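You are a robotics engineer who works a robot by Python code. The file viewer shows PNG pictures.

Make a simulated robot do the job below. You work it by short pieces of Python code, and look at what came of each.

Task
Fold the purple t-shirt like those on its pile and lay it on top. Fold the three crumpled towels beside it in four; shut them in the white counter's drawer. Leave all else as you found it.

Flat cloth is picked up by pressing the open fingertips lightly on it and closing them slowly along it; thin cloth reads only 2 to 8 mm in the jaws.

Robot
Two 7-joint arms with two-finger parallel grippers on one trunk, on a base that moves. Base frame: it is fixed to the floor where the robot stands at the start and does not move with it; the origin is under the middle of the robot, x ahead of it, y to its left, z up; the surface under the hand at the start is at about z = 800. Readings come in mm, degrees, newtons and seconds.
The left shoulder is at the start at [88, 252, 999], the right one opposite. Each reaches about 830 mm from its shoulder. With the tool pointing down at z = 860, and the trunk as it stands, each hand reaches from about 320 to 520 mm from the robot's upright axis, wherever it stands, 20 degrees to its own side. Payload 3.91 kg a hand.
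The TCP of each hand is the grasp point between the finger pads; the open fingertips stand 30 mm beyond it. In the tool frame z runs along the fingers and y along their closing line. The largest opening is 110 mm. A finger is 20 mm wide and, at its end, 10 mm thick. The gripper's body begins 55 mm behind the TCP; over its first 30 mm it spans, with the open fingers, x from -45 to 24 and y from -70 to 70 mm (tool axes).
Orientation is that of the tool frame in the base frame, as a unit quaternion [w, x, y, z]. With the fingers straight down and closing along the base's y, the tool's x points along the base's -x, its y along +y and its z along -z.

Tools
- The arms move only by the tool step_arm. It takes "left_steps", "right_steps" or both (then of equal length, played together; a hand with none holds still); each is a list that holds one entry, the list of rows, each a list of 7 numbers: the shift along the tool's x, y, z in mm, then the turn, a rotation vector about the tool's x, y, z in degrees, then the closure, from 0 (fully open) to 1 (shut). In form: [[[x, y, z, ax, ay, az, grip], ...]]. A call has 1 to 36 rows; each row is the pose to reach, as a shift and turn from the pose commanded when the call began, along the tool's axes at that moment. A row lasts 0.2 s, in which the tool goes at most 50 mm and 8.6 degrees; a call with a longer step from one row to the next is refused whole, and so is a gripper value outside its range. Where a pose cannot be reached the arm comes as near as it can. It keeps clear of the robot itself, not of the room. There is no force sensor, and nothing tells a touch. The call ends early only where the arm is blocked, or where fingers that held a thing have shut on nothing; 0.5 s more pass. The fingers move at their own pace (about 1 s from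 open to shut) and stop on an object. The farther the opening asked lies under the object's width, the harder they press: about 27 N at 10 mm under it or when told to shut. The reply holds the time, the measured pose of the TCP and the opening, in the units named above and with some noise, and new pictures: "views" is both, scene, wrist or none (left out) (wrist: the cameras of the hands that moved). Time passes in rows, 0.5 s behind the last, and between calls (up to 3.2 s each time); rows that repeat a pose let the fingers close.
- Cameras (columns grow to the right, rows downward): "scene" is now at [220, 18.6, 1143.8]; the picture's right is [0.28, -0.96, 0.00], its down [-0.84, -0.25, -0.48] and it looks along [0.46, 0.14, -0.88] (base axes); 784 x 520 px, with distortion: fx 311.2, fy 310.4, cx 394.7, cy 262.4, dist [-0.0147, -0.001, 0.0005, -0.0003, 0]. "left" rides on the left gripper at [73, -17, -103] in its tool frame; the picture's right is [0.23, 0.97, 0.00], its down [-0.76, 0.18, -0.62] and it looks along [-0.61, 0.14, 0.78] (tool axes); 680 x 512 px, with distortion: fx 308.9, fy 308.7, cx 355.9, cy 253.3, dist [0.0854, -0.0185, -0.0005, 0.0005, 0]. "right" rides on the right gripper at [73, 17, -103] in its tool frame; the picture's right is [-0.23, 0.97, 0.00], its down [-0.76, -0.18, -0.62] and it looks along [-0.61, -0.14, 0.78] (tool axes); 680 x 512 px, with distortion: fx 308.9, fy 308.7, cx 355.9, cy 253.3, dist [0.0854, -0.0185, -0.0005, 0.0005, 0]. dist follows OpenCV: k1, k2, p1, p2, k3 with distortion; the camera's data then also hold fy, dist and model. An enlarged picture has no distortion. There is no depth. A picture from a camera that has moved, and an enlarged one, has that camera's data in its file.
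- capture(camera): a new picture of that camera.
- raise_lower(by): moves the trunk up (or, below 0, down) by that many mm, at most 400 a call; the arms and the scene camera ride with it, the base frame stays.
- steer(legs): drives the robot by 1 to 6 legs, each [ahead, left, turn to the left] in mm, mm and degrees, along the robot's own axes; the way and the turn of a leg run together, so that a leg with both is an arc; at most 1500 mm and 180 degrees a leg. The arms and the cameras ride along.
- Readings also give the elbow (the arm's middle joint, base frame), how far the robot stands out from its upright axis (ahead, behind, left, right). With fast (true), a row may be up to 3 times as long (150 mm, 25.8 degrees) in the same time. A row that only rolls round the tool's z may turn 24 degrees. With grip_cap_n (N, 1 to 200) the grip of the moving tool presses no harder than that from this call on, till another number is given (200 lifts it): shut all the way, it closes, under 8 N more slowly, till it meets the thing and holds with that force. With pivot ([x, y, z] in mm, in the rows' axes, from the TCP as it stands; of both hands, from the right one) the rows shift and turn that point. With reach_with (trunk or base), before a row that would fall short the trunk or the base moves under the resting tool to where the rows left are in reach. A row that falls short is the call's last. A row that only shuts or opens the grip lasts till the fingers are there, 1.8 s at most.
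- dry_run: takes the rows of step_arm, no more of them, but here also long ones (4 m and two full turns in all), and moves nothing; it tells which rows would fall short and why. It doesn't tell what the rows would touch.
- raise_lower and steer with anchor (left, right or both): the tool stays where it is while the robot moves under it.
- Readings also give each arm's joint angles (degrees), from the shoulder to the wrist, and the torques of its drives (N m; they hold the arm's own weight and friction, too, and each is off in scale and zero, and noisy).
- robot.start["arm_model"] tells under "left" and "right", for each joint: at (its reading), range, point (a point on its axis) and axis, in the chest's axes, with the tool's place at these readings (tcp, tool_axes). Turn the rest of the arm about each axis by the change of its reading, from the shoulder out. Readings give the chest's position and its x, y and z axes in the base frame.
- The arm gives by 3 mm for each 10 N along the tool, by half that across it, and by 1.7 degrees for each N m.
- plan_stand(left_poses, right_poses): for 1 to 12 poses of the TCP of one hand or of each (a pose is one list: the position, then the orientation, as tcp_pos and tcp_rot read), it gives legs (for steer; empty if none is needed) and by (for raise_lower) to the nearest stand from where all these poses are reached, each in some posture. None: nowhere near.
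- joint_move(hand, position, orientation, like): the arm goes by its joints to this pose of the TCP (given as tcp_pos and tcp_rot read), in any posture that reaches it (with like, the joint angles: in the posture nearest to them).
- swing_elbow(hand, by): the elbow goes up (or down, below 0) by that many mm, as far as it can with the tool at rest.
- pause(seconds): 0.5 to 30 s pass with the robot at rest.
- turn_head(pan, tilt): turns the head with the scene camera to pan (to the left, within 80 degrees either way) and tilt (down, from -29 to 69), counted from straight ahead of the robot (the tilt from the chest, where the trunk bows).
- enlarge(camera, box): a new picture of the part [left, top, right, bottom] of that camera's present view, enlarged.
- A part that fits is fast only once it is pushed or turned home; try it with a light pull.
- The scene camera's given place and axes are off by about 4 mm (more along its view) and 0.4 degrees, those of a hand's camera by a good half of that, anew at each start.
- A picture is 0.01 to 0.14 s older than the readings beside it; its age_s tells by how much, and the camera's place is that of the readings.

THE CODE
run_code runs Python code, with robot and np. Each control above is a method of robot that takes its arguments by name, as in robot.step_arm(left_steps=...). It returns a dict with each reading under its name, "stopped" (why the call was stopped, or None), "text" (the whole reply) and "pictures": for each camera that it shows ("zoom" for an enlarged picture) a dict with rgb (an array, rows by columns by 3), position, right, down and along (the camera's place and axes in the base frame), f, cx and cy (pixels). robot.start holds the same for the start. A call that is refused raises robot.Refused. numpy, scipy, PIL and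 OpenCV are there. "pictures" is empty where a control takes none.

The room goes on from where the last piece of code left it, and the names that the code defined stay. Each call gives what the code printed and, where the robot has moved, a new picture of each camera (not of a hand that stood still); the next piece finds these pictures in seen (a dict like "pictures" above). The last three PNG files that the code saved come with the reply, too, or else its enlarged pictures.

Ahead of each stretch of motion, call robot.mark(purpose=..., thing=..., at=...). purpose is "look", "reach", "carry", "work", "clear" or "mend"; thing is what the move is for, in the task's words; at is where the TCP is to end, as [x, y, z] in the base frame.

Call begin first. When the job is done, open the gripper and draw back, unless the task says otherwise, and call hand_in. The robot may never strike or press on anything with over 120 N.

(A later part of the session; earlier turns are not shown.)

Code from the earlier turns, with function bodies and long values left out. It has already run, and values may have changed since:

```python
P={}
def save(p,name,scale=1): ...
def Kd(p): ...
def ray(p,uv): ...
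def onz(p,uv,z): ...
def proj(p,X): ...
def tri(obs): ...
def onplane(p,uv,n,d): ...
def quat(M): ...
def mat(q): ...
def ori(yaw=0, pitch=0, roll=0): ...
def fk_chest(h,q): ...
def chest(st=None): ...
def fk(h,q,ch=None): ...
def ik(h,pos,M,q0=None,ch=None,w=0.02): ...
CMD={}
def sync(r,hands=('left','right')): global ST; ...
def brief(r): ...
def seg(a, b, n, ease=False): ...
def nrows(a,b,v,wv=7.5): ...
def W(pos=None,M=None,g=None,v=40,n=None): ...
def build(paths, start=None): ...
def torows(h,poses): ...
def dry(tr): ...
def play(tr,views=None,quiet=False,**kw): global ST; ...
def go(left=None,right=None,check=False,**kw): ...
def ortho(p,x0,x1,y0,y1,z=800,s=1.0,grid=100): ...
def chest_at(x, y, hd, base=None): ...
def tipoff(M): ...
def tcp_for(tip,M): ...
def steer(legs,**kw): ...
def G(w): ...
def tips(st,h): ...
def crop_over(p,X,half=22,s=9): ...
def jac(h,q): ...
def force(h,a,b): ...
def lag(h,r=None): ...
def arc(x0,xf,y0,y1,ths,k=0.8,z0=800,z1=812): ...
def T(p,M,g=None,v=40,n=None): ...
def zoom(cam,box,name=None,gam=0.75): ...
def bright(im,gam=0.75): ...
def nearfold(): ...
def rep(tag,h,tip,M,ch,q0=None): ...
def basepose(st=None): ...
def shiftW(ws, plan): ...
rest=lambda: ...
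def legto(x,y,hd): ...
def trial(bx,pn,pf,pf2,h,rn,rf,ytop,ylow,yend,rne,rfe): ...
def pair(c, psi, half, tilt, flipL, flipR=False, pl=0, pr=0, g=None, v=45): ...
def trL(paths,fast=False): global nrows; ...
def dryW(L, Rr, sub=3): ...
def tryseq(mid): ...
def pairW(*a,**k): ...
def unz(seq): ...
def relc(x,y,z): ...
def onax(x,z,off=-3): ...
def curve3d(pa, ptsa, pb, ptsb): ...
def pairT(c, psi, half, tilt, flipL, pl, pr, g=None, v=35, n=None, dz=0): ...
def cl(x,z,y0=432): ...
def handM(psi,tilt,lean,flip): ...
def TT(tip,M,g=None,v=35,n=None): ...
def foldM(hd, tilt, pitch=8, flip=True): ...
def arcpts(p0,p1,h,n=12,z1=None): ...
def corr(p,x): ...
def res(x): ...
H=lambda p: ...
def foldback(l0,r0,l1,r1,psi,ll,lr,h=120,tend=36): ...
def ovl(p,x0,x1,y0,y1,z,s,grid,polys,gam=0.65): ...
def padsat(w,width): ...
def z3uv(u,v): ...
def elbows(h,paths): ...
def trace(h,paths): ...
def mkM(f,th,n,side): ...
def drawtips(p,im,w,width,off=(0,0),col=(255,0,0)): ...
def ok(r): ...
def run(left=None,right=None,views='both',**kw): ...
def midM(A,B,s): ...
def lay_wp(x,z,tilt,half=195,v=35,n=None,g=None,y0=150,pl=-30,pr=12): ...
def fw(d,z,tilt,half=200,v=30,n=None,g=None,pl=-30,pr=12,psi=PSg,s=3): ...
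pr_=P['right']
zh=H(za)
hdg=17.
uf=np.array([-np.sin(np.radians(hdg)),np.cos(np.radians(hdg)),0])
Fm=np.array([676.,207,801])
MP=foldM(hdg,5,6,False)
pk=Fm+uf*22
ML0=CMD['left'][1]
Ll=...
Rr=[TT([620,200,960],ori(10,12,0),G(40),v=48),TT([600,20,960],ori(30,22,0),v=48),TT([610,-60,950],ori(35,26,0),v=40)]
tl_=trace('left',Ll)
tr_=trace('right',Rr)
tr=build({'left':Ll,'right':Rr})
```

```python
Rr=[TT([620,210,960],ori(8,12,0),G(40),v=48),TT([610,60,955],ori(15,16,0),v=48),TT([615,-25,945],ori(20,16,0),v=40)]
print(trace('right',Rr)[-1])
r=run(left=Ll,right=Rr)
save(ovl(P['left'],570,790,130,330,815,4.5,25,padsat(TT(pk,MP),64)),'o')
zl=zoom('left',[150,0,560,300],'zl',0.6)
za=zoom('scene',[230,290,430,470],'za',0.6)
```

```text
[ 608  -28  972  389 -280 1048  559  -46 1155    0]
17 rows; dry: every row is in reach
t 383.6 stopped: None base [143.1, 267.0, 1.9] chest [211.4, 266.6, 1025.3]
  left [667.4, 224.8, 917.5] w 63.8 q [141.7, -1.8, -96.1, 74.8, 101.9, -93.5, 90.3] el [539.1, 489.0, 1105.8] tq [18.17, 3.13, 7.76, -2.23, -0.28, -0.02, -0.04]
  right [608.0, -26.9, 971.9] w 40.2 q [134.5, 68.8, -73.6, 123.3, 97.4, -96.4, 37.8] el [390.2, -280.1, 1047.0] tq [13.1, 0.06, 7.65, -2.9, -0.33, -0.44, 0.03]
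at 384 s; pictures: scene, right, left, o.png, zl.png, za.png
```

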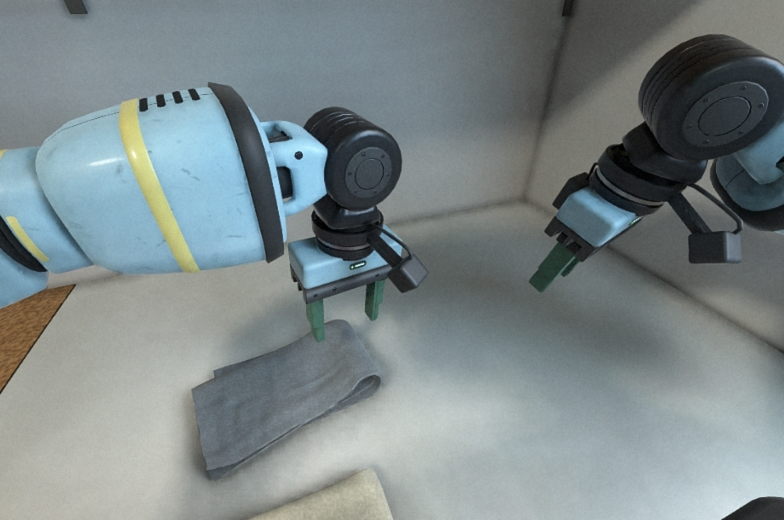

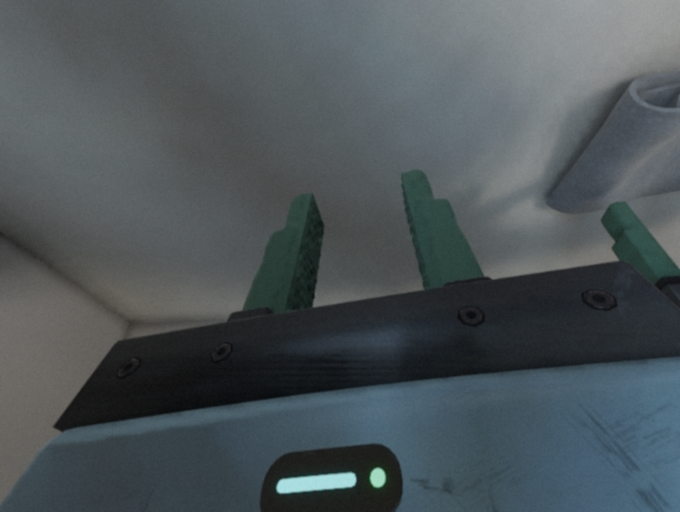

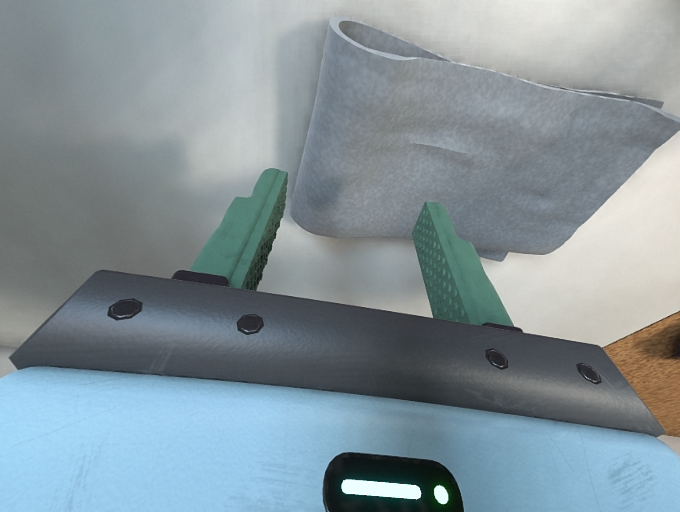

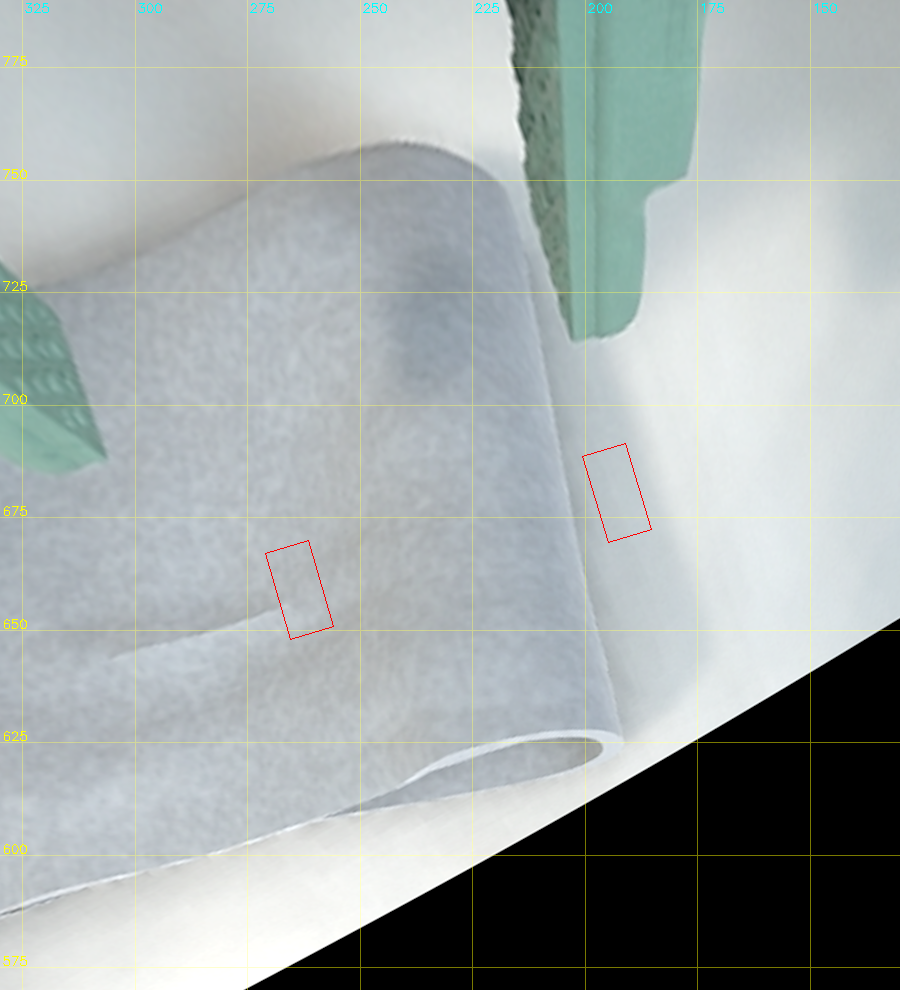

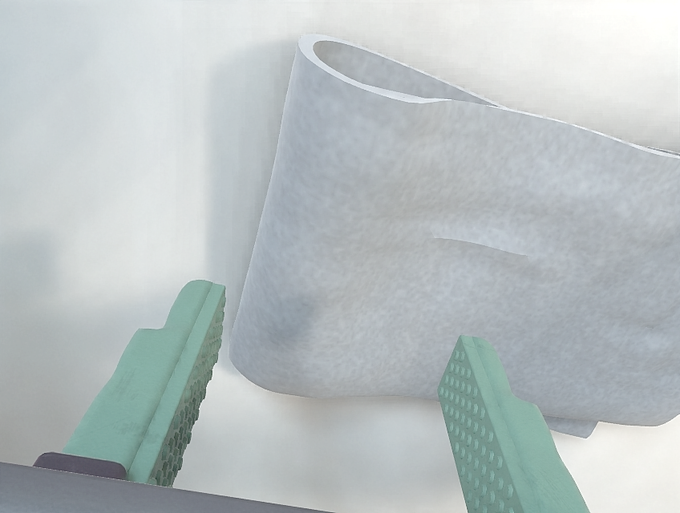

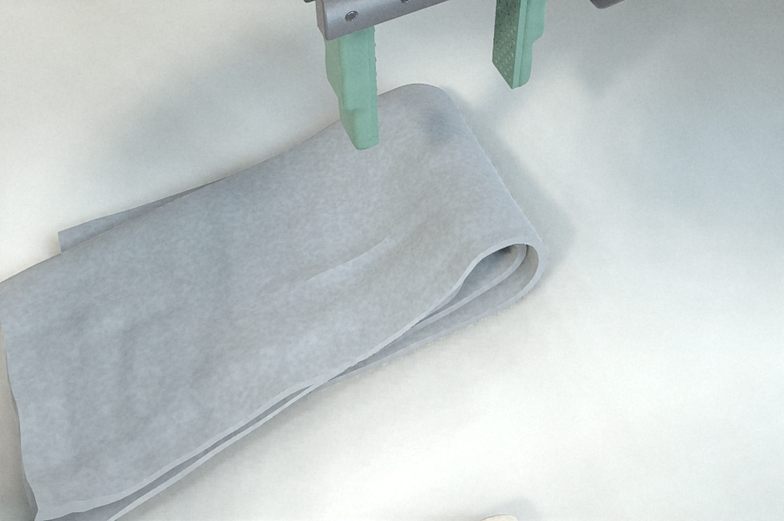

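```python
hdg=13.;uf=np.array([-np.sin(np.radians(hdg)),np.cos(np.radians(hdg)),0])
Fm=np.array([681.,204,808]);MP=foldM(hdg,10,4,False)
pk=Fm+uf*19
print(np.array(padsat(TT(pk,MP),54)).round(1))
Ll=[TT(pk+[0,-3,35],MP,G(54),v=30),TT(pk,MP,v=14),TT(pk+uf*12+[0,0,2],MP,1,n=6),W(n=2)]
r=run(left=Ll);print(lag('left'))
zl=zoom('left',[150,0,560,300],'zl',0.6)
za=zoom('scene',[230,290,430,470],'za',0.6)
```

```text
[[[673.  194.8 800.7]
  [675.2 185.3 798.9]
  [694.7 189.5 800.3]
  [692.5 199.1 802. ]]

 [[661.1 246.7 810. ]
  [658.8 256.3 811.8]
  [678.3 260.5 813.1]
  [680.5 250.9 811.4]]]
13 rows; dry: every row is in reach
t 386.2 stopped: None base [143.2, 267.0, 1.9] chest [211.3, 266.5, 1024.8]
  left [673.9, 228.7, 840.2] w 11.3 q [134.8, -4.3, -101.4, 71.7, 98.2, -91.3, 85.5] el [546.9, 474.9, 1064.1] tq [15.0, 1.68, 5.41, -0.74, 0.36, -0.16, -0.09]
  right [607.7, -26.9, 972.1] w 40.2 q [134.7, 68.7, -73.6, 123.3, 97.4, -96.5, 37.9] el [390.1, -279.2, 1045.9] tq [13.02, -0.33, 7.38, -3.08, -0.32, -0.34, -0.03]
(array([ 0.7, -0.3,  2.7]), array([-0. , -0.3,  0.2]))
at 386 s; pictures: scene, left, zl.png, za.png
```

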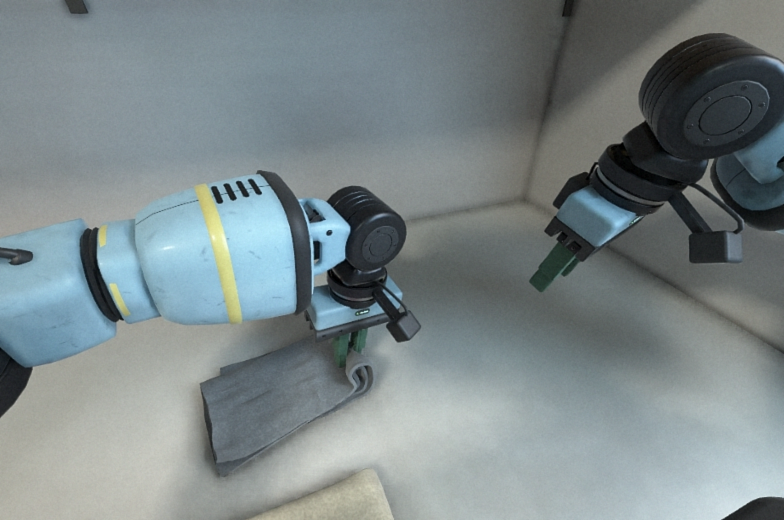

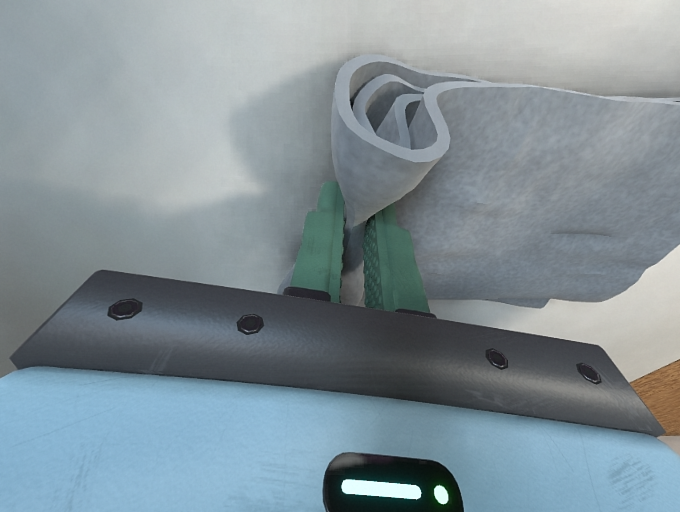

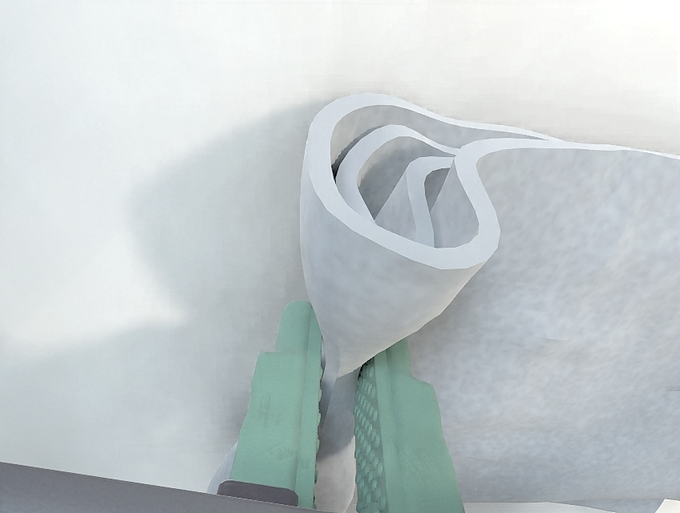

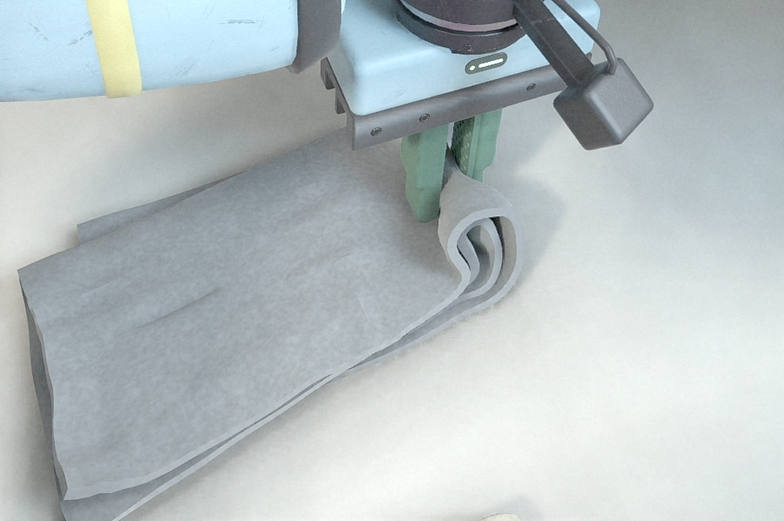

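```python
Ll=[TT(pk+uf*30+[0,0,60],foldM(hdg,8,6,False),v=30),TT(pk+uf*110+[-10,0,170],foldM(10,0,12,False),v=38),TT([600,400,1075],foldM(4,0,24,False),v=40)]
print(trace('left',Ll)[-1])
robot.mark(purpose='carry',thing='grey towel',at=[float(v) for v in Ll[-1]['pos']])
r=run(left=Ll)
robot.mark(purpose='look',thing="white counter's drawer",at=[float(v) for v in Ll[-1]['pos']])
r=robot.turn_head(pan=-80,tilt=45);ST=r;save(bright(r['pictures']['scene']['rgb'],0.7),'hr');P['hr']=r['pictures']['scene']
r=robot.turn_head(pan=80,tilt=45);ST=r;save(bright(r['pictures']['scene']['rgb'],0.7),'hl');P['hl']=r['pictures']['scene']
```

```text
[ 589  399 1101  451  684 1189  512  394 1274    0]
11 rows; dry: left hand would fall short: row 11 (row 11: the arm would meet the robot's body; short by 5.0 mm and 1.0 degrees; the last pose is in reach with the trunk moved by 50.0 mm; with reach_with the robot looks for a place from which the rows are in reach)
NOT RUN
at 391 s; pictures: scene, hr.png, hl.png
```

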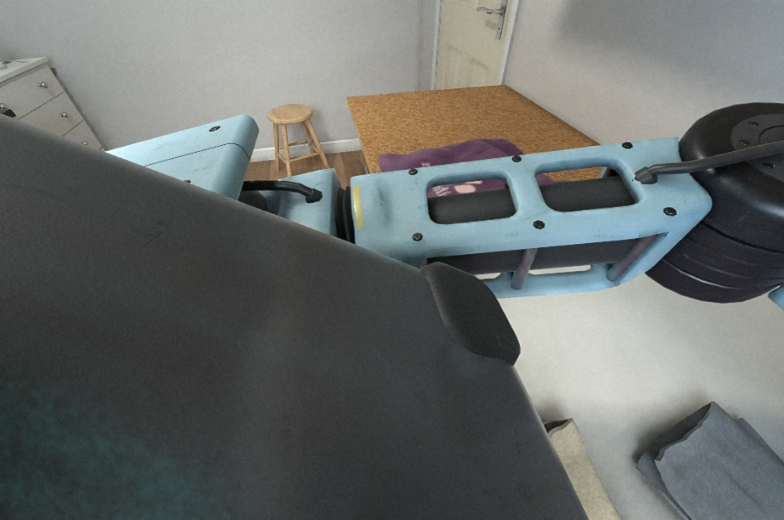

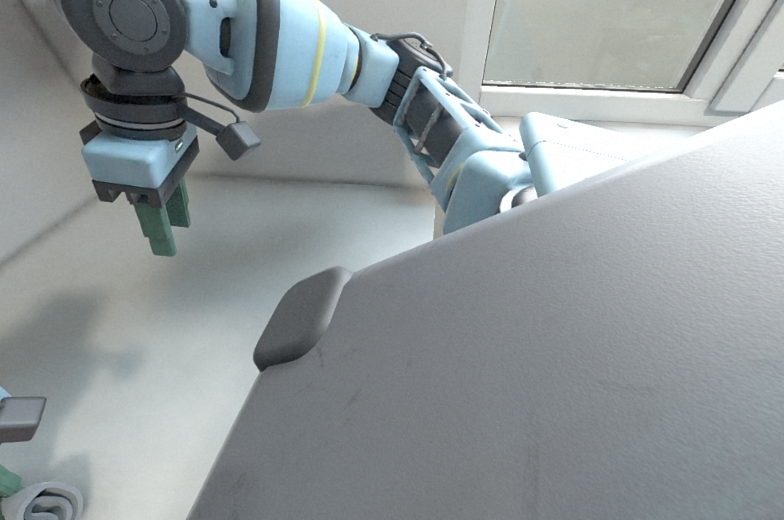

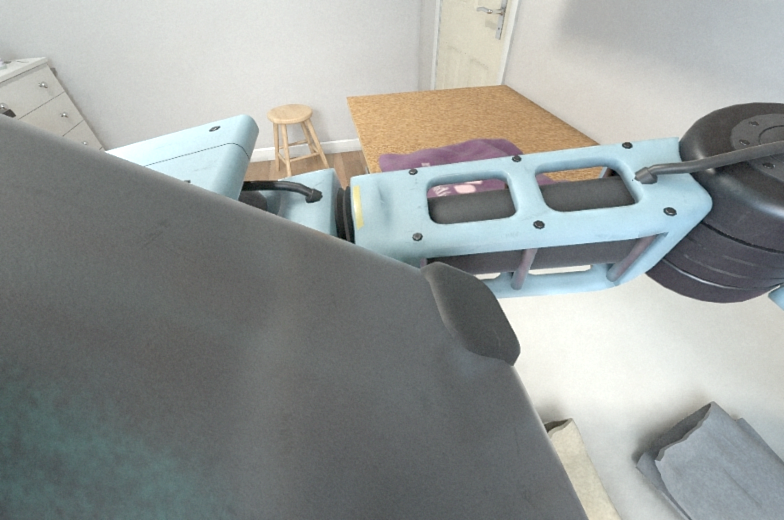

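```python
r=robot.turn_head(pan=-8,tilt=50);ST=r
Ll=[TT(pk+uf*30+[0,0,60],foldM(hdg,8,6,False),v=30),TT(pk+uf*115+[-5,0,165],foldM(10,0,10,False),v=38),TT([620,470,1065],foldM(4,-4,16,False),v=40)]
print(trace('left',Ll)[-1])
robot.mark(purpose='carry',thing='grey towel',at=[float(v) for v in Ll[-1]['pos']])
r=run(left=Ll)
if r: za=zoom('scene',[0,0,400,330],'za',0.6)
```

```text
[ 612  471 1092  433  735 1153  559  480 1274    0]
12 rows; dry: every row is in reach
t 395.7 stopped: None base [143.1, 267.1, 1.9] chest [211.8, 266.5, 1024.4]
  left [611.6, 471.5, 1092.2] w 10.7 q [157.3, 43.8, -83.0, 106.9, 108.2, -100.8, 69.4] el [430.8, 735.1, 1154.9] tq [13.69, -2.56, 7.38, -3.78, -0.37, 0.17, -0.03]
  right [607.8, -27.0, 972.1] w 40.2 q [134.7, 68.7, -73.5, 123.3, 97.4, -96.5, 37.9] el [390.1, -279.2, 1045.9] tq [13.42, -0.55, 7.65, -3.01, -0.4, -0.37, -0.02]
at 396 s; pictures: scene, left, za.png
```

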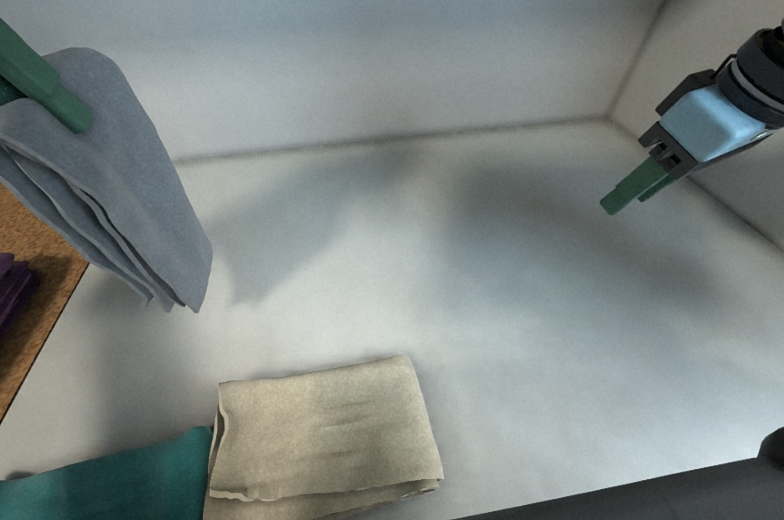

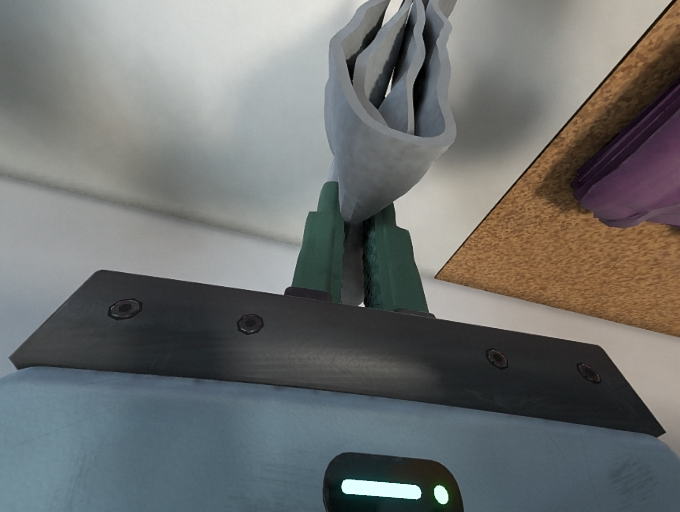

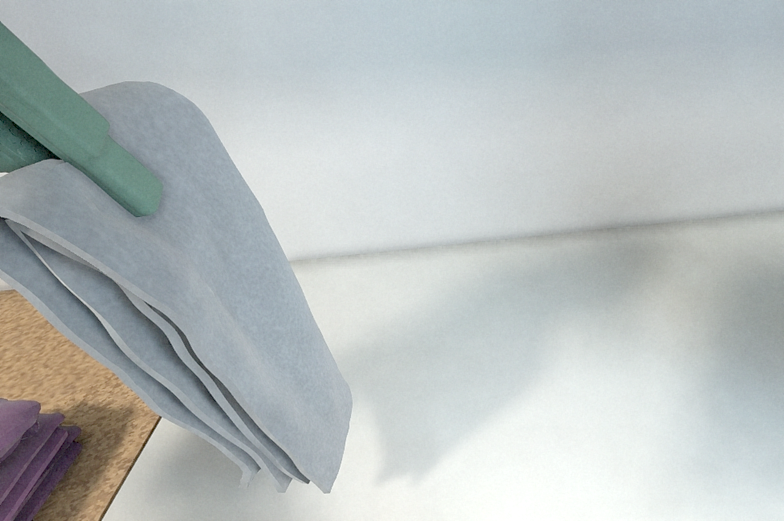

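```python
robot.mark(purpose='reach',thing="white counter's drawer",at=[300,125,720])
leg=legto(-260,240,4.4);print(leg)
r=steer([leg]);P['scene']=r['pictures']['scene'];print(r['stands out'])
za=zoom('scene',[100,120,700,520],'za',0.7)
P['right']=robot.capture(camera='right')['pictures']['right'];save(bright(P['right']['rgb'],0.7),'r')
P['left']=robot.capture(camera='left')['pictures']['left'];save(bright(P['left']['rgb'],0.7),'l')
```

```text
[-403.9801050579391, -4.908637018202715, 2.5000000000000004]
t 398.6 stopped: None base [-261.3, 236.1, 4.4] chest [-194.6, 242.6, 1024.5]
  left [196.6, 463.9, 1091.8] w 10.7 q [157.3, 43.7, -83.0, 106.8, 108.2, -100.8, 69.4] el [6.1, 719.9, 1154.9] tq [13.89, -2.16, 7.48, -3.5, -0.41, 0.36, -0.02]
  right [213.6, -33.8, 972.4] w 40.2 q [134.7, 68.7, -73.5, 123.3, 97.4, -96.5, 37.9] el [7.0, -294.8, 1046.0] tq [13.18, -0.47, 7.6, -3.0, -0.36, -0.32, -0.04]
[500.0, 320.0, 530.0, 620.0]
at 399 s; pictures: scene, right, left, za.png, r.png, l.png
```

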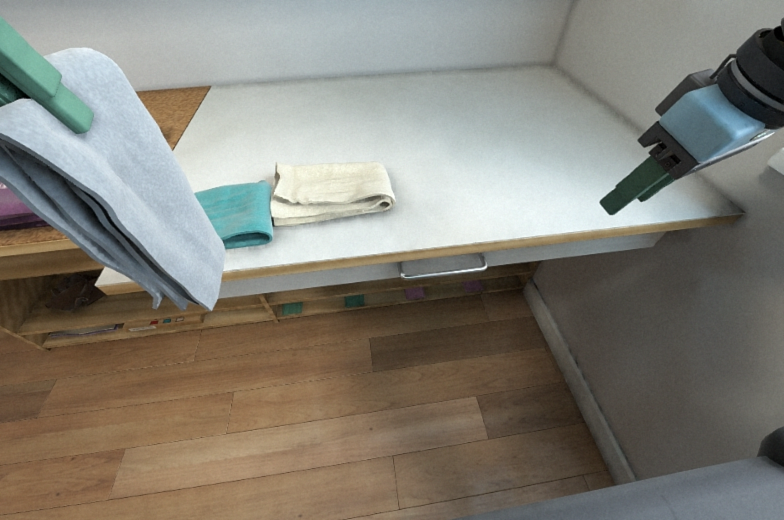

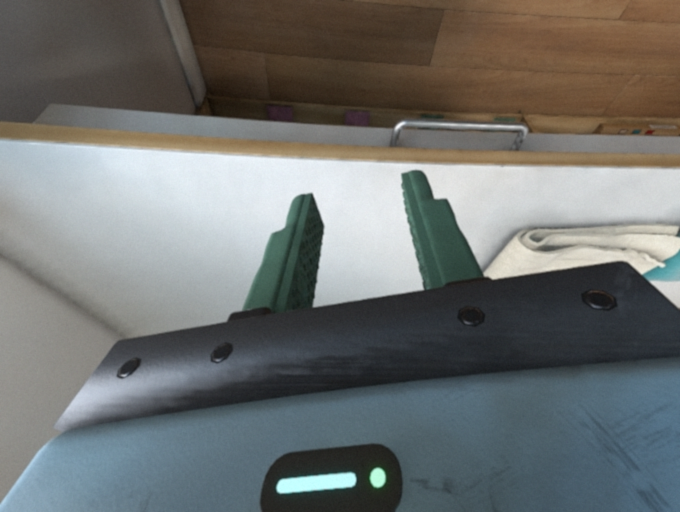

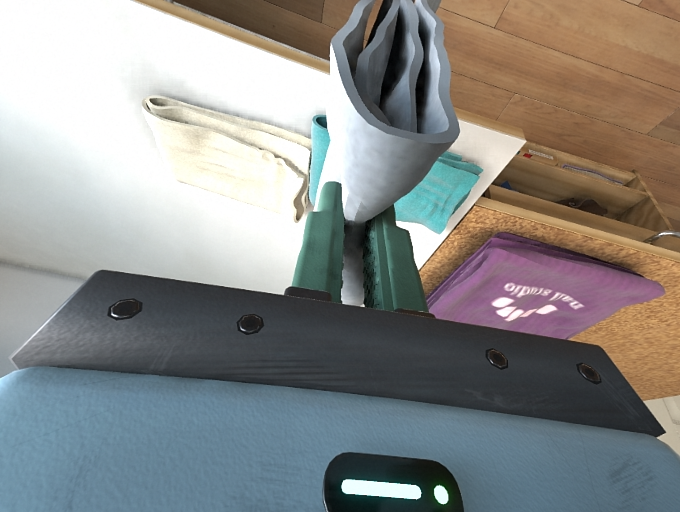

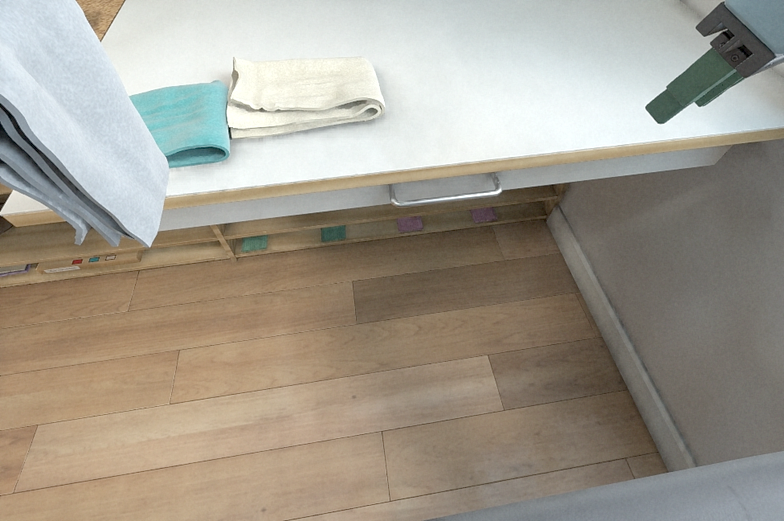

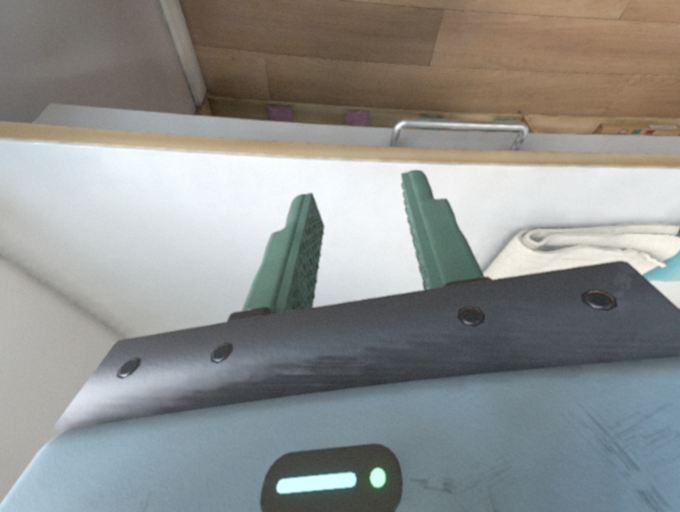

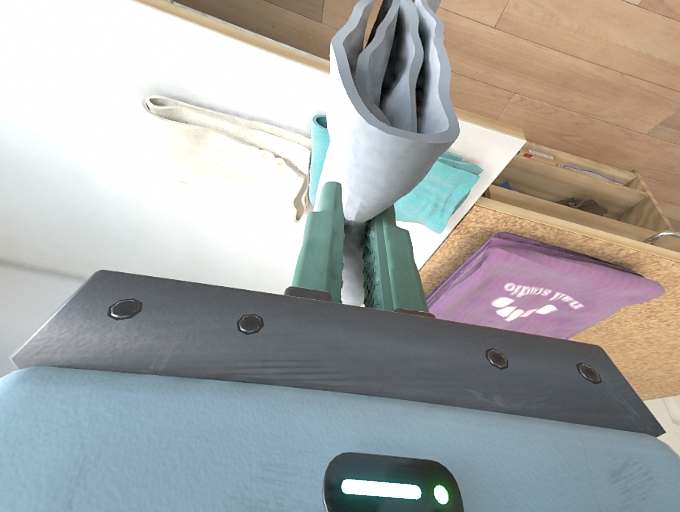

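```python
zh=zoom('scene',[380,225,510,311],'zh',0.7)
zr=zoom('right',[375,85,545,200],'zr',0.7)
zs=zoom('scene',[600,180,760,290],'zs',0.7)
```

```text
at 402 s; pictures: zh.png, zr.png, zs.png
```

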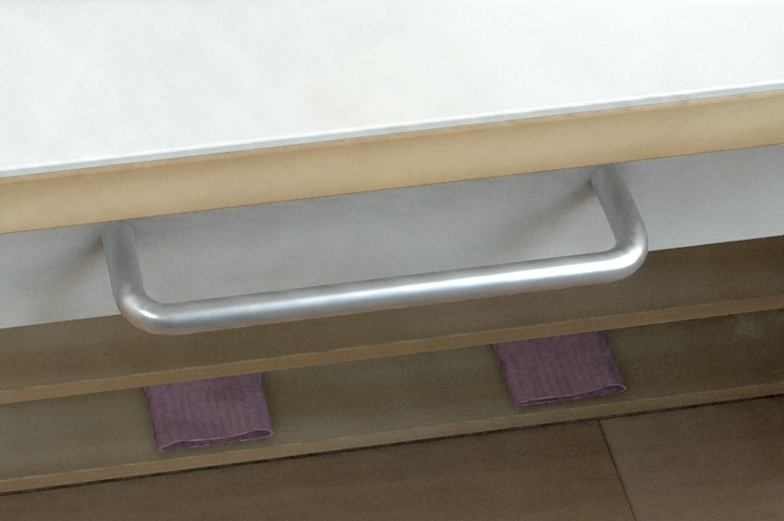

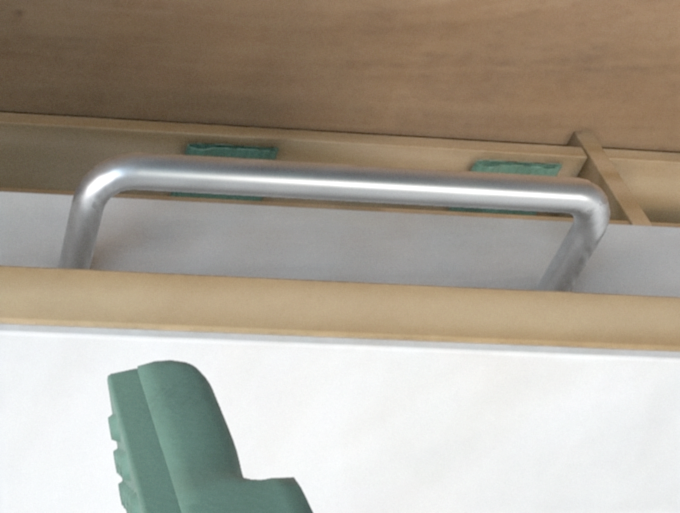

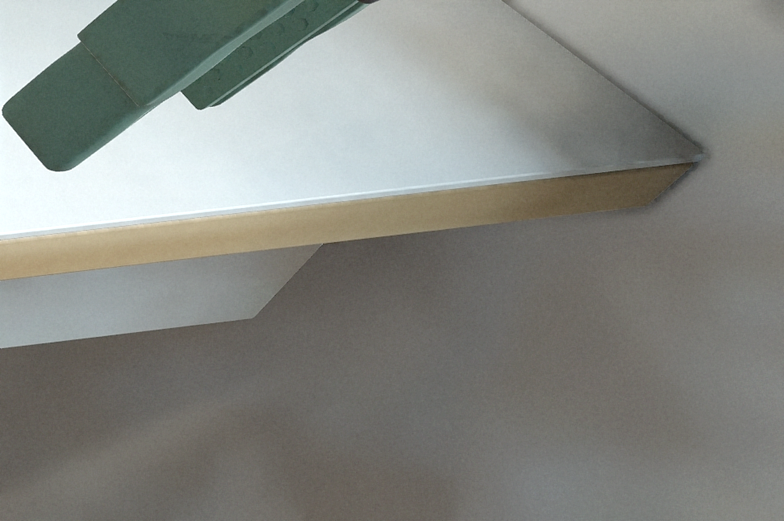

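```python
Hh=H(zh)
hl_,e1_=tri([(Hh,(140,310)),(zr,(590,198))]);hr_,e2_=tri([(Hh,(630,258)),(zr,(100,183))]);print(hl_,e1_,hr_,e2_)
cr,e=tri([(H(zs),(253,317)),(P['right'],(49,104))]);print('front lower right corner',cr,e)
print('root L',onz(Hh,(118,232),hl_[2]),'root R',onz(Hh,(605,175),hr_[2]))
nrm_=np.array([np.cos(np.radians(4.4)),np.sin(np.radians(4.4)),0])
print('edge top',onz(Hh,(0,172),800),onz(Hh,(784,86),800))
ed=onz(Hh,(392,129),800)[0]
print('edge bottom',onplane(Hh,(392,189),nrm_,nrm_@ed))
print('n-coords: edge',nrm_@ed,'bar',nrm_@hl_,nrm_@hr_,'front',nrm_@cr)
print('front bottom',onplane(Hh,(50,322),nrm_,nrm_@cr),onplane(Hh,(740,240),nrm_,nrm_@cr))
print('bar dia',32/Hh['f']*np.linalg.norm((hl_+hr_)/2-Hh['position']))
```

```text
[304.5 204.9 715. ] [5.3, 5.3] [317.2  52.9 713.1] [2.9, 2.9]
front lower right corner [ 383.1 -349.7  663.5] [5.1, 5.1]
root L [[342.1 209.9 715. ]] root R [[355.1  52.2 713.1]]
edge top [[294.5 244.6 800. ]] [[308.6  32.4 800. ]]
edge bottom [[301.7 137.4 775.2]]
n-coords: edge 311.3674125397965 bar 319.3222919162824 320.3235695942878 front 355.1422652421847
front bottom [[338.3 232.6 675.6]] [[356.4  -2.4 673.4]]
bar dia 9.86230890798104
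at 402 s; pictures: none, as the robot has not moved
```

```python
tn=np.array([-nrm_[1],nrm_[0],0])
def NT(n,t,z): return nrm_*n+tn*t+np.array([0,0,z])
print(tn@hl_,tn@hr_,tn@cr,'base',nrm_@np.array([*basepose()[:2],0]),tn@np.array([*basepose()[:2],0]))
def hM(az,dn,side):
    f=np.array([np.cos(np.radians(4.4+az)),np.sin(np.radians(4.4+az)),0]);z=f*np.cos(np.radians(dn))+np.array([0,0,-np.sin(np.radians(dn))])
    y=np.cross(z,tn);y/=np.linalg.norm(y);x=np.cross(y,z)
    if x@tn*side<0: x=-x;y=-y
    return np.c_[x,y,z]
Bc=NT(320,100,715)
for side in(-1,1):
  for az,dn in[(0,15),(15,20),(25,20),(15,28)]:
    M=hM(az,dn,side);g=Bc-12*M[:,2]
    Rr=[W(NT(170,0,900),midM(CMD['right'][1],M,.4),v=48),W(g-70*M[:,2]-15*nrm_,M,G(40),v=48),W(g,M,v=25),W(g-270*nrm_,M,v=45)]
    t=trace('right',Rr);q,_,_=ik('right',g,M,ch=chest())
    print(side,az,dn,'q',q.round(),'elb ymin',t[:,4].min(),'end',t[-1]);go(right=Rr,check=True)
```

```text
180.93516486667968 28.408814870977206 -378.06040712913824 base -242.4165216161524 255.45083685031358
-1 0 15 q [ 115.   32. -127.  117.  -15.  -87.   32.] elb ymin -296 end [  31  103  718 -173 -218  754 -153   89  765    1]
23 rows; dry: right hand would fall short: row 4, 5, 6, 7, 8, 9, 10, 11, 12, 13, 14, 15, 16 (row 4: joint 4 at its end (1 is at the shoulder); short by 10.0 mm and 4.0 degrees; another posture of the arm reaches the last pose; with reach_with the robot looks for a place from which the rows are in reach)
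-1 15 20 q [ 105.   47. -112.  119.  -21.  -61.   21.] elb ymin -300 end [  32  100  719 -397 -119  806 -141   45  753   18]
24 rows; dry: right hand would fall short: row 5, 6, 7, 8, 9, 10, 11, 12, 13, 14, 15, 16, 17, 23, 24 (row 5: joint 4 at its end (1 is at the shoulder); short by 14.0 mm and 5.0 degrees; the last pose is in reach with the trunk moved by 50.0 mm; with reach_with the robot looks for a place from which the rows are in reach)
-1 25 20 q [  97.   53. -101.  118.  -23.  -44.   17.] elb ymin -305 end [  32   98  719 -414   90  820 -125    9  750   19]
24 rows; dry: right hand would fall short: row 5, 6, 7, 8, 9, 10, 11, 12, 13, 14, 15, 16, 17, 23, 24 (row 5: joint 4 at its end (1 is at the shoulder); short by 15.0 mm and 6.0 degrees; the last pose is in reach with the trunk moved by 50.0 mm; with reach_with the robot looks for a place from which the rows are in reach)
-1 15 28 q [ 106.   48. -107.  120.   -7.  -59.   14.] elb ymin -300 end [  32  100  721 -250 -231  782 -135   54  755   33]
23 rows; dry: right hand would fall short: row 4, 5, 6, 7, 8, 9, 10, 11, 12, 13, 14, 15, 21, 22, 23 (row 4: joint 4 at its end (1 is at the shoulder); short by 5.0 mm and 1.0 degrees; the last pose is in reach with the trunk moved by 50.0 mm; with reach_with the robot looks for a place from which the rows are in reach)
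1 0 15 q [ 63.  37. -65. 117. -31. -69. 170.] elb ymin -327 end [  31  103  718 -183 -218  754 -153   89  765    1]
27 rows; dry: right hand would fall short: row 6, 7, 8, 9, 10, 11, 12, 13, 14, 15, 16, 17, 18, 19, 20 (row 6: joint 4 at its end (1 is at the shoulder); short by 9.0 mm and 3.0 degrees; another posture of the arm reaches the last pose; with reach_with the robot looks for a place from which the rows are in reach)
1 15 20 q [ 32.   2. -10. 119.   8. -46.  89.] elb ymin -328 end [  32  100  719 -298 -217  793 -141   45  753   18]
25 rows; dry: right hand would fall short: row 6, 7, 8, 9, 10, 11, 12, 13, 14, 15, 16, 24, 25 (row 6: joint 4 at its end (1 is at the shoulder); short by 9.0 mm and 4.0 degrees; the last pose is in reach with the trunk moved by 50.0 mm; with reach_with the robot looks for a place from which the rows are in reach)
1 25 20 q [ 34.  11. -11. 118.  24. -45.  87.] elb ymin -330 end [  32   98  719 -312 -228  814 -125    9  750   19]
25 rows; dry: right hand would fall short: row 8, 9, 24, 25 (row 8: joint 4 at its end (1 is at the shoulder); short by 10.0 mm and 4.0 degrees; the last pose is in reach with the trunk moved by 50.0 mm; with reach_with the robot looks for a place from which the rows are in reach)
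1 15 28 q [ 43.  23. -27. 120.   3. -57. 122.] elb ymin -325 end [  32  100  721 -246 -232  782 -135   54  755   33]
25 rows; dry: right hand would fall short: row 6, 7, 8, 9, 10, 11, 12, 13, 14, 15, 23, 24, 25 (row 6: joint 4 at its end (1 is at the shoulder); short by 5.0 mm and 2.0 degrees; the last pose is in reach with the trunk moved by 50.0 mm; with reach_with the robot looks for a place from which the rows are in reach)
at 402 s; pictures: scene
```

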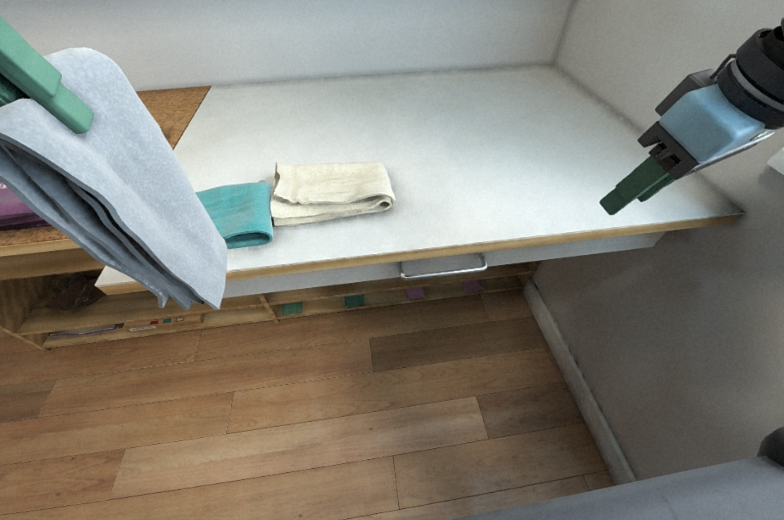

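```python
def tq(h,paths):
    tr=build({h:paths})[h];q=np.array(ST[h+'_joint angles']);out=[]
    for p,M,g in tr:
        q,e,a=ik(h,p,M,q0=q,ch=chest());pts=fk(h,q,chest())[2];out.append(np.r_[p,pts[3],pts[5],e,q].round())
    return np.array(out).astype(int)
np.set_printoptions(linewidth=200)
for side in(-1,1):
  for az,dn,t0 in[(0,15,80),(8,18,70),(0,22,70)]:
    Bc=NT(320,t0,715)
    M=hM(az,dn,side);g=Bc-12*M[:,2]
    Rr=[W(NT(232,-10,850),midM(CMD['right'][1],M,.25),v=48),W(NT(238,40,770),midM(CMD['right'][1],M,.65),G(40),v=48),W(g-50*M[:,2],M,G(40),v=48),W(g,M,v=25),W(g-265*nrm_,M,v=45)]
    t=tq('right',Rr)
    print(side,az,dn,'elb ymin',t[:,4].min(),'grasp',t[-7],'end',t[-1]);go(right=Rr,check=True)
```

```text
-1 0 15 elb ymin -294 grasp [ 301  103  718  115 -176  925  118   89  767    0  110   39 -121  118  -19  -83   27] end [  37   83  718   -9 -203  788 -147   72  759    5   70   43 -122  142  -64 -113    6]
22 rows; dry: every row is in reach
-1 8 18 elb ymin -294 grasp [ 303   92  719   85 -217  922  126   53  777    0  106   47 -114  119  -22  -69   23] end [  38   72  719   41 -201  828 -141   36  751   15   85   42 -140  142  -61 -113   19]
23 rows; dry: right hand would fall short: row 22, 23 (row 22: joint 4 at its end (1 is at the shoulder); short by 21.0 mm and 0.0 degrees; the last pose is in reach with the trunk moved by 50.0 mm; with reach_with the robot looks for a place from which the rows are in reach)
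-1 0 22 elb ymin -293 grasp [ 303   93  719  107 -193  933  127   80  791    0  110   42 -117  120  -11  -78   22] end [  38   73  719   -6 -206  792 -141   70  759   19   71   43 -122  142  -59 -113    8]
21 rows; dry: right hand would fall short: row 20, 21 (row 20: joint 4 at its end (1 is at the shoulder); short by 34.0 mm and 0.0 degrees; the last pose is in reach with the trunk moved by 50.0 mm; with reach_with the robot looks for a place from which the rows are in reach)
1 0 15 elb ymin -311 grasp [ 301  103  718  -12 -190  775  118   89  767    0   61   40  -63  118  -31  -66  170] end [  37   83  718 -255 -217  771 -147   72  759    5    7   41  -56  142  -77  -67  170]
25 rows; dry: every row is in reach
1 8 18 elb ymin -311 grasp [ 303   92  719  -18 -219  797  126   53  777    0   62   46  -61  119  -23  -56  169] end [  38   72  719 -341 -192  803 -141   36  751   15  -13   33  -30  142  -75  -38  170]
24 rows; dry: right hand would fall short: row 23, 24 (row 23: joint 4 at its end (1 is at the shoulder); short by 21.0 mm and 0.0 degrees; the last pose is in reach with the trunk moved by 50.0 mm; with reach_with the robot looks for a place from which the rows are in reach)
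1 0 22 elb ymin -307 grasp [ 303   93  719   11 -205  804  127   80  791    0   69   44  -68  120  -19  -70  170] end [  38   73  719 -228 -226  770 -141   70  759   19   13   44  -61  142  -71  -73  170]
25 rows; dry: right hand would fall short: row 24, 25 (row 24: joint 4 at its end (1 is at the shoulder); short by 34.0 mm and 0.0 degrees; the last pose is in reach with the trunk moved by 50.0 mm; with reach_with the robot looks for a place from which the rows are in reach)
at 402 s; pictures: scene
```

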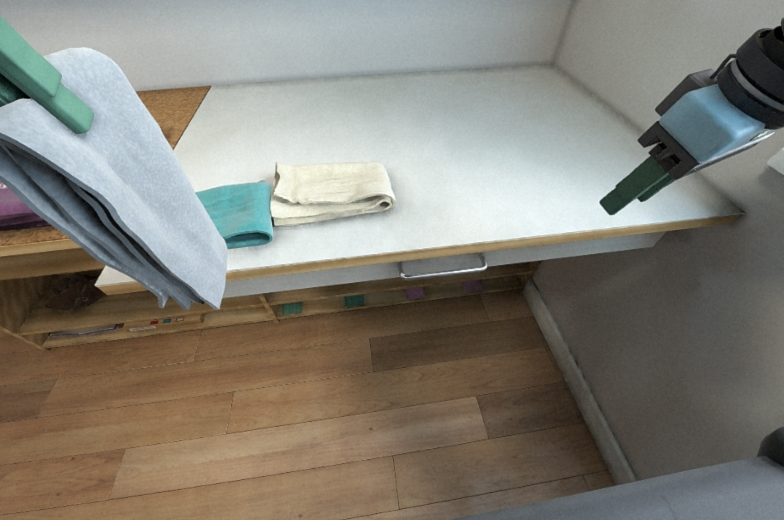

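```python
Bc=NT(320,90,715);MH=hM(0,10,-1);gH=Bc-12*MH[:,2]
Rr=[W(NT(228,-10,850),midM(CMD['right'][1],MH,.25),v=48),W(NT(236,40,768),midM(CMD['right'][1],MH,.65),G(40),v=48),W(gH-48*MH[:,2],MH,G(40),v=40)]
def handpts(p,M,w):
    L=[[x,y,z] for x in(-45,24) for y in(-70,70) for z in(-55,-85)]+[[x,s*(w/2+d),z] for x in(-10,10) for s in(-1,1) for d,z in((10,30),(0,30),(16,0),(20,-55))]+[[95,y,z] for y in(-40,40) for z in(-80,-130)]
    return p+np.array(L)@M.T
tr=build({'right':Rr})['right']
print([int(max(nrm_@q for q in handpts(p,M,40) if 765<q[2]<815)) if any(765<q[2]<815 for q in handpts(p,M,40)) else None for p,M,g in tr],[int((handpts(p,M,40)@nrm_).max()) for p,M,g in tr])
go(right=Rr+[W(gH,MH,v=25),W(gH-275*nrm_,MH,v=45)],check=True)
robot.mark(purpose='reach',thing="white counter's drawer",at=[float(v) for v in gH])
r=run(right=Rr)
zr=zoom('right',[180,20,540,300],'zr',0.7)
zh=zoom('scene',[370,215,540,345],'zh',0.7)
```

```text
[None, None, None, 226, 243, 265, 272, 274, 276, 277, 281, 286, 263, 265, 218] [261, 263, 265, 265, 267, 269, 272, 274, 276, 277, 281, 286, 289, 292, 295]
24 rows; dry: every row is in reach
15 rows; dry: every row is in reach
t 405.3 stopped: None base [-261.6, 236.1, 4.4] chest [-195.0, 242.5, 1025.5]
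  left [196.4, 463.4, 1092.0] w 10.7 q [157.2, 43.8, -83.1, 107.0, 108.1, -100.7, 69.4] el [5.3, 719.9, 1156.1] tq [13.0, -1.67, 7.23, -3.03, -0.44, 0.34, 0.03]
  right [252.7, 109.6, 725.1] w 40.2 q [105.7, 37.7, -123.1, 123.3, -28.1, -94.6, 26.8] el [111.1, -171.0, 905.9] tq [14.66, 3.36, 6.42, 2.1, -0.98, -0.92, 0.01]
at 406 s; pictures: scene, right, zr.png, zh.png
```

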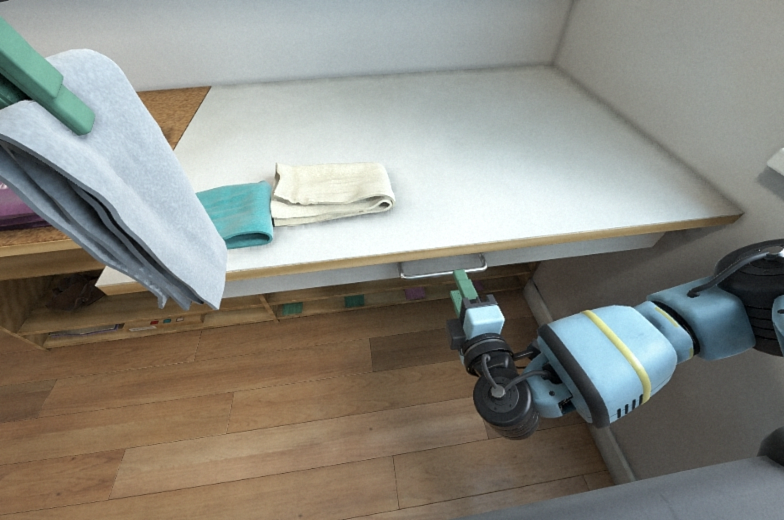

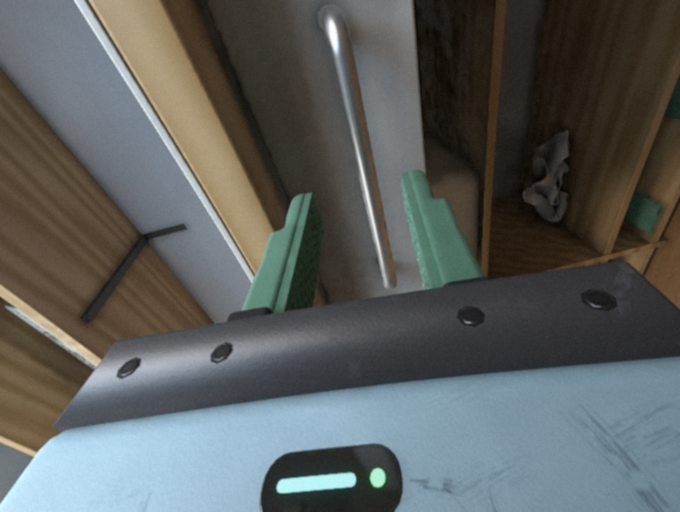

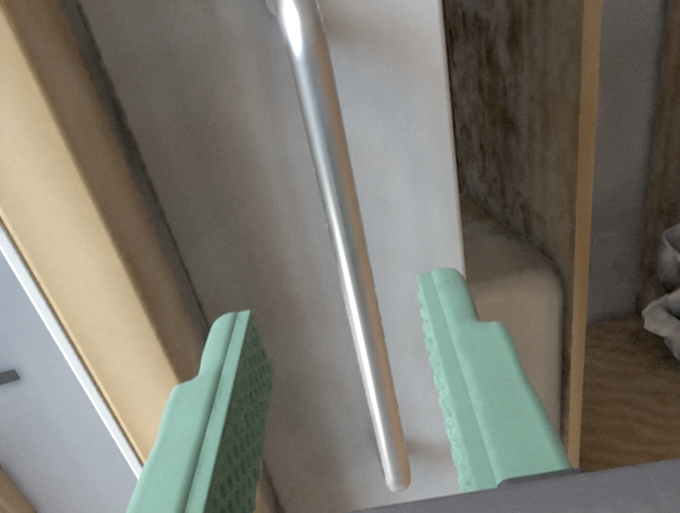

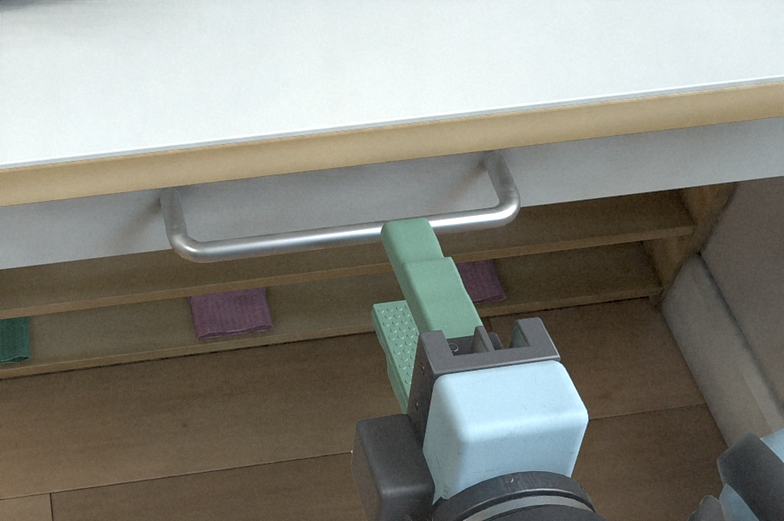

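```python
for uv in [(308,50),(330,165),(358,290),(385,420)]:
    X=onplane(zr,uv,nrm_,320)[0];print(uv,X,round(tn@X))
X=curve3d(zr,[(308,50),(330,165),(358,290),(385,420)],H(zh),[(200,251),(500,214)]);print(X,X[:,:3]@nrm_)
print('front bottom',[onplane(zr,uv,nrm_,357)[0] for uv in[(441,20),(462,250)]])
print('root',tri([(P['right'],(329,18)),(H(zh),(494,160))]))
print('bend L',tri([(zr,(397,478)),(H(zh),(188,247))]))
print(proj(H(zh),tips(ST,'right').reshape(-1,3))[0].round())
```

```text
(308, 50) [316.6  56.5 707.6] 32
(330, 165) [314.6  82.8 708.5] 58
(358, 290) [311.7 119.6 708.6] 95
(385, 420) [307.8 170.9 709.3] 147
[[3.243e+02 5.780e+01 7.068e+02 5.000e-01]
 [3.216e+02 8.520e+01 7.078e+02 3.000e-01]
 [3.194e+02 1.241e+02 7.077e+02 1.300e+00]
 [3.134e+02 1.761e+02 7.088e+02 1.100e+00]] [327.77856737 327.18862631 327.97948045 325.9865534 ]
front bottom [array([353. ,  65.1, 663.4]), array([347.6, 136.5, 664. ])]
root (array([358.2,  49.3, 706.8]), [0.2, 0.2])
bend L (array([312. , 205. , 710.2]), [1.8, 1.8])
[[429. 242.]
 [432. 225.]
 [386. 230.]
 [384. 247.]
 [419. 307.]
 [417. 322.]
 [374. 327.]
 [376. 312.]]
at 406 s; pictures: none, as the robot has not moved
```

```python
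Bc=NT(323,92,708.5);gH=Bc-11*MH[:,2]
Rr=[W(gH-25*MH[:,2],MH,v=25),W(gH,MH,v=15),W(g=1,n=3),W(n=1)]
r=run(right=Rr,views='none');print(lag('right'))
if r and 5<r['right_width']<14:
    robot.mark(purpose='work',thing="white counter's drawer",at=[float(v) for v in gH-200*nrm_])
    r=run(right=[W(gH-24*nrm_,MH,v=8),W(gH-200*nrm_,MH,v=26)]);print(lag('right'))
    zh=zoom('scene',[130,190,760,470],'zh',0.75)
```

```text
8 rows; dry: every row is in reach
t 408.6 stopped: None base [-261.6, 236.1, 4.4] chest [-194.8, 242.5, 1024.6]
  left [196.3, 463.8, 1091.8] w 10.7 q [157.3, 43.7, -83.0, 106.9, 108.2, -100.8, 69.4] el [5.1, 718.9, 1155.0] tq [13.87, -2.07, 7.57, -3.38, -0.33, 0.26, -0.02]
  right [304.7, 115.2, 712.3] w 9.8 q [106.9, 35.7, -120.9, 113.7, -24.8, -86.3, 29.3] el [119.1, -159.9, 910.1] tq [14.34, 2.49, 5.49, 1.16, -0.44, -0.49, -0.27]
(array([ 0.5, -0.5,  1.9]), array([ 0.3, -0.1, -0.1]))
10 rows; dry: every row is in reach
t 411.1 stopped: None base [-261.7, 236.1, 4.4] chest [-194.9, 242.8, 1024.6]
  left [196.2, 464.2, 1091.9] w 10.7 q [157.3, 43.7, -83.0, 106.9, 108.2, -100.8, 69.4] el [5.1, 719.9, 1154.8] tq [13.54, -1.91, 7.21, -3.1, -0.39, 0.32, 0.03]
  right [105.8, 101.1, 713.8] w 9.8 q [69.3, 44.3, -107.7, 136.3, -58.2, -101.0, 6.7] el [-6.0, -208.9, 795.0] tq [4.6, 6.01, 0.66, 2.58, 0.91, -0.74, -0.26]
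(array([1. , 0.8, 3.4]), array([ 0.6, -0.4, -0.2]))
at 411 s; pictures: scene, right, zh.png
```

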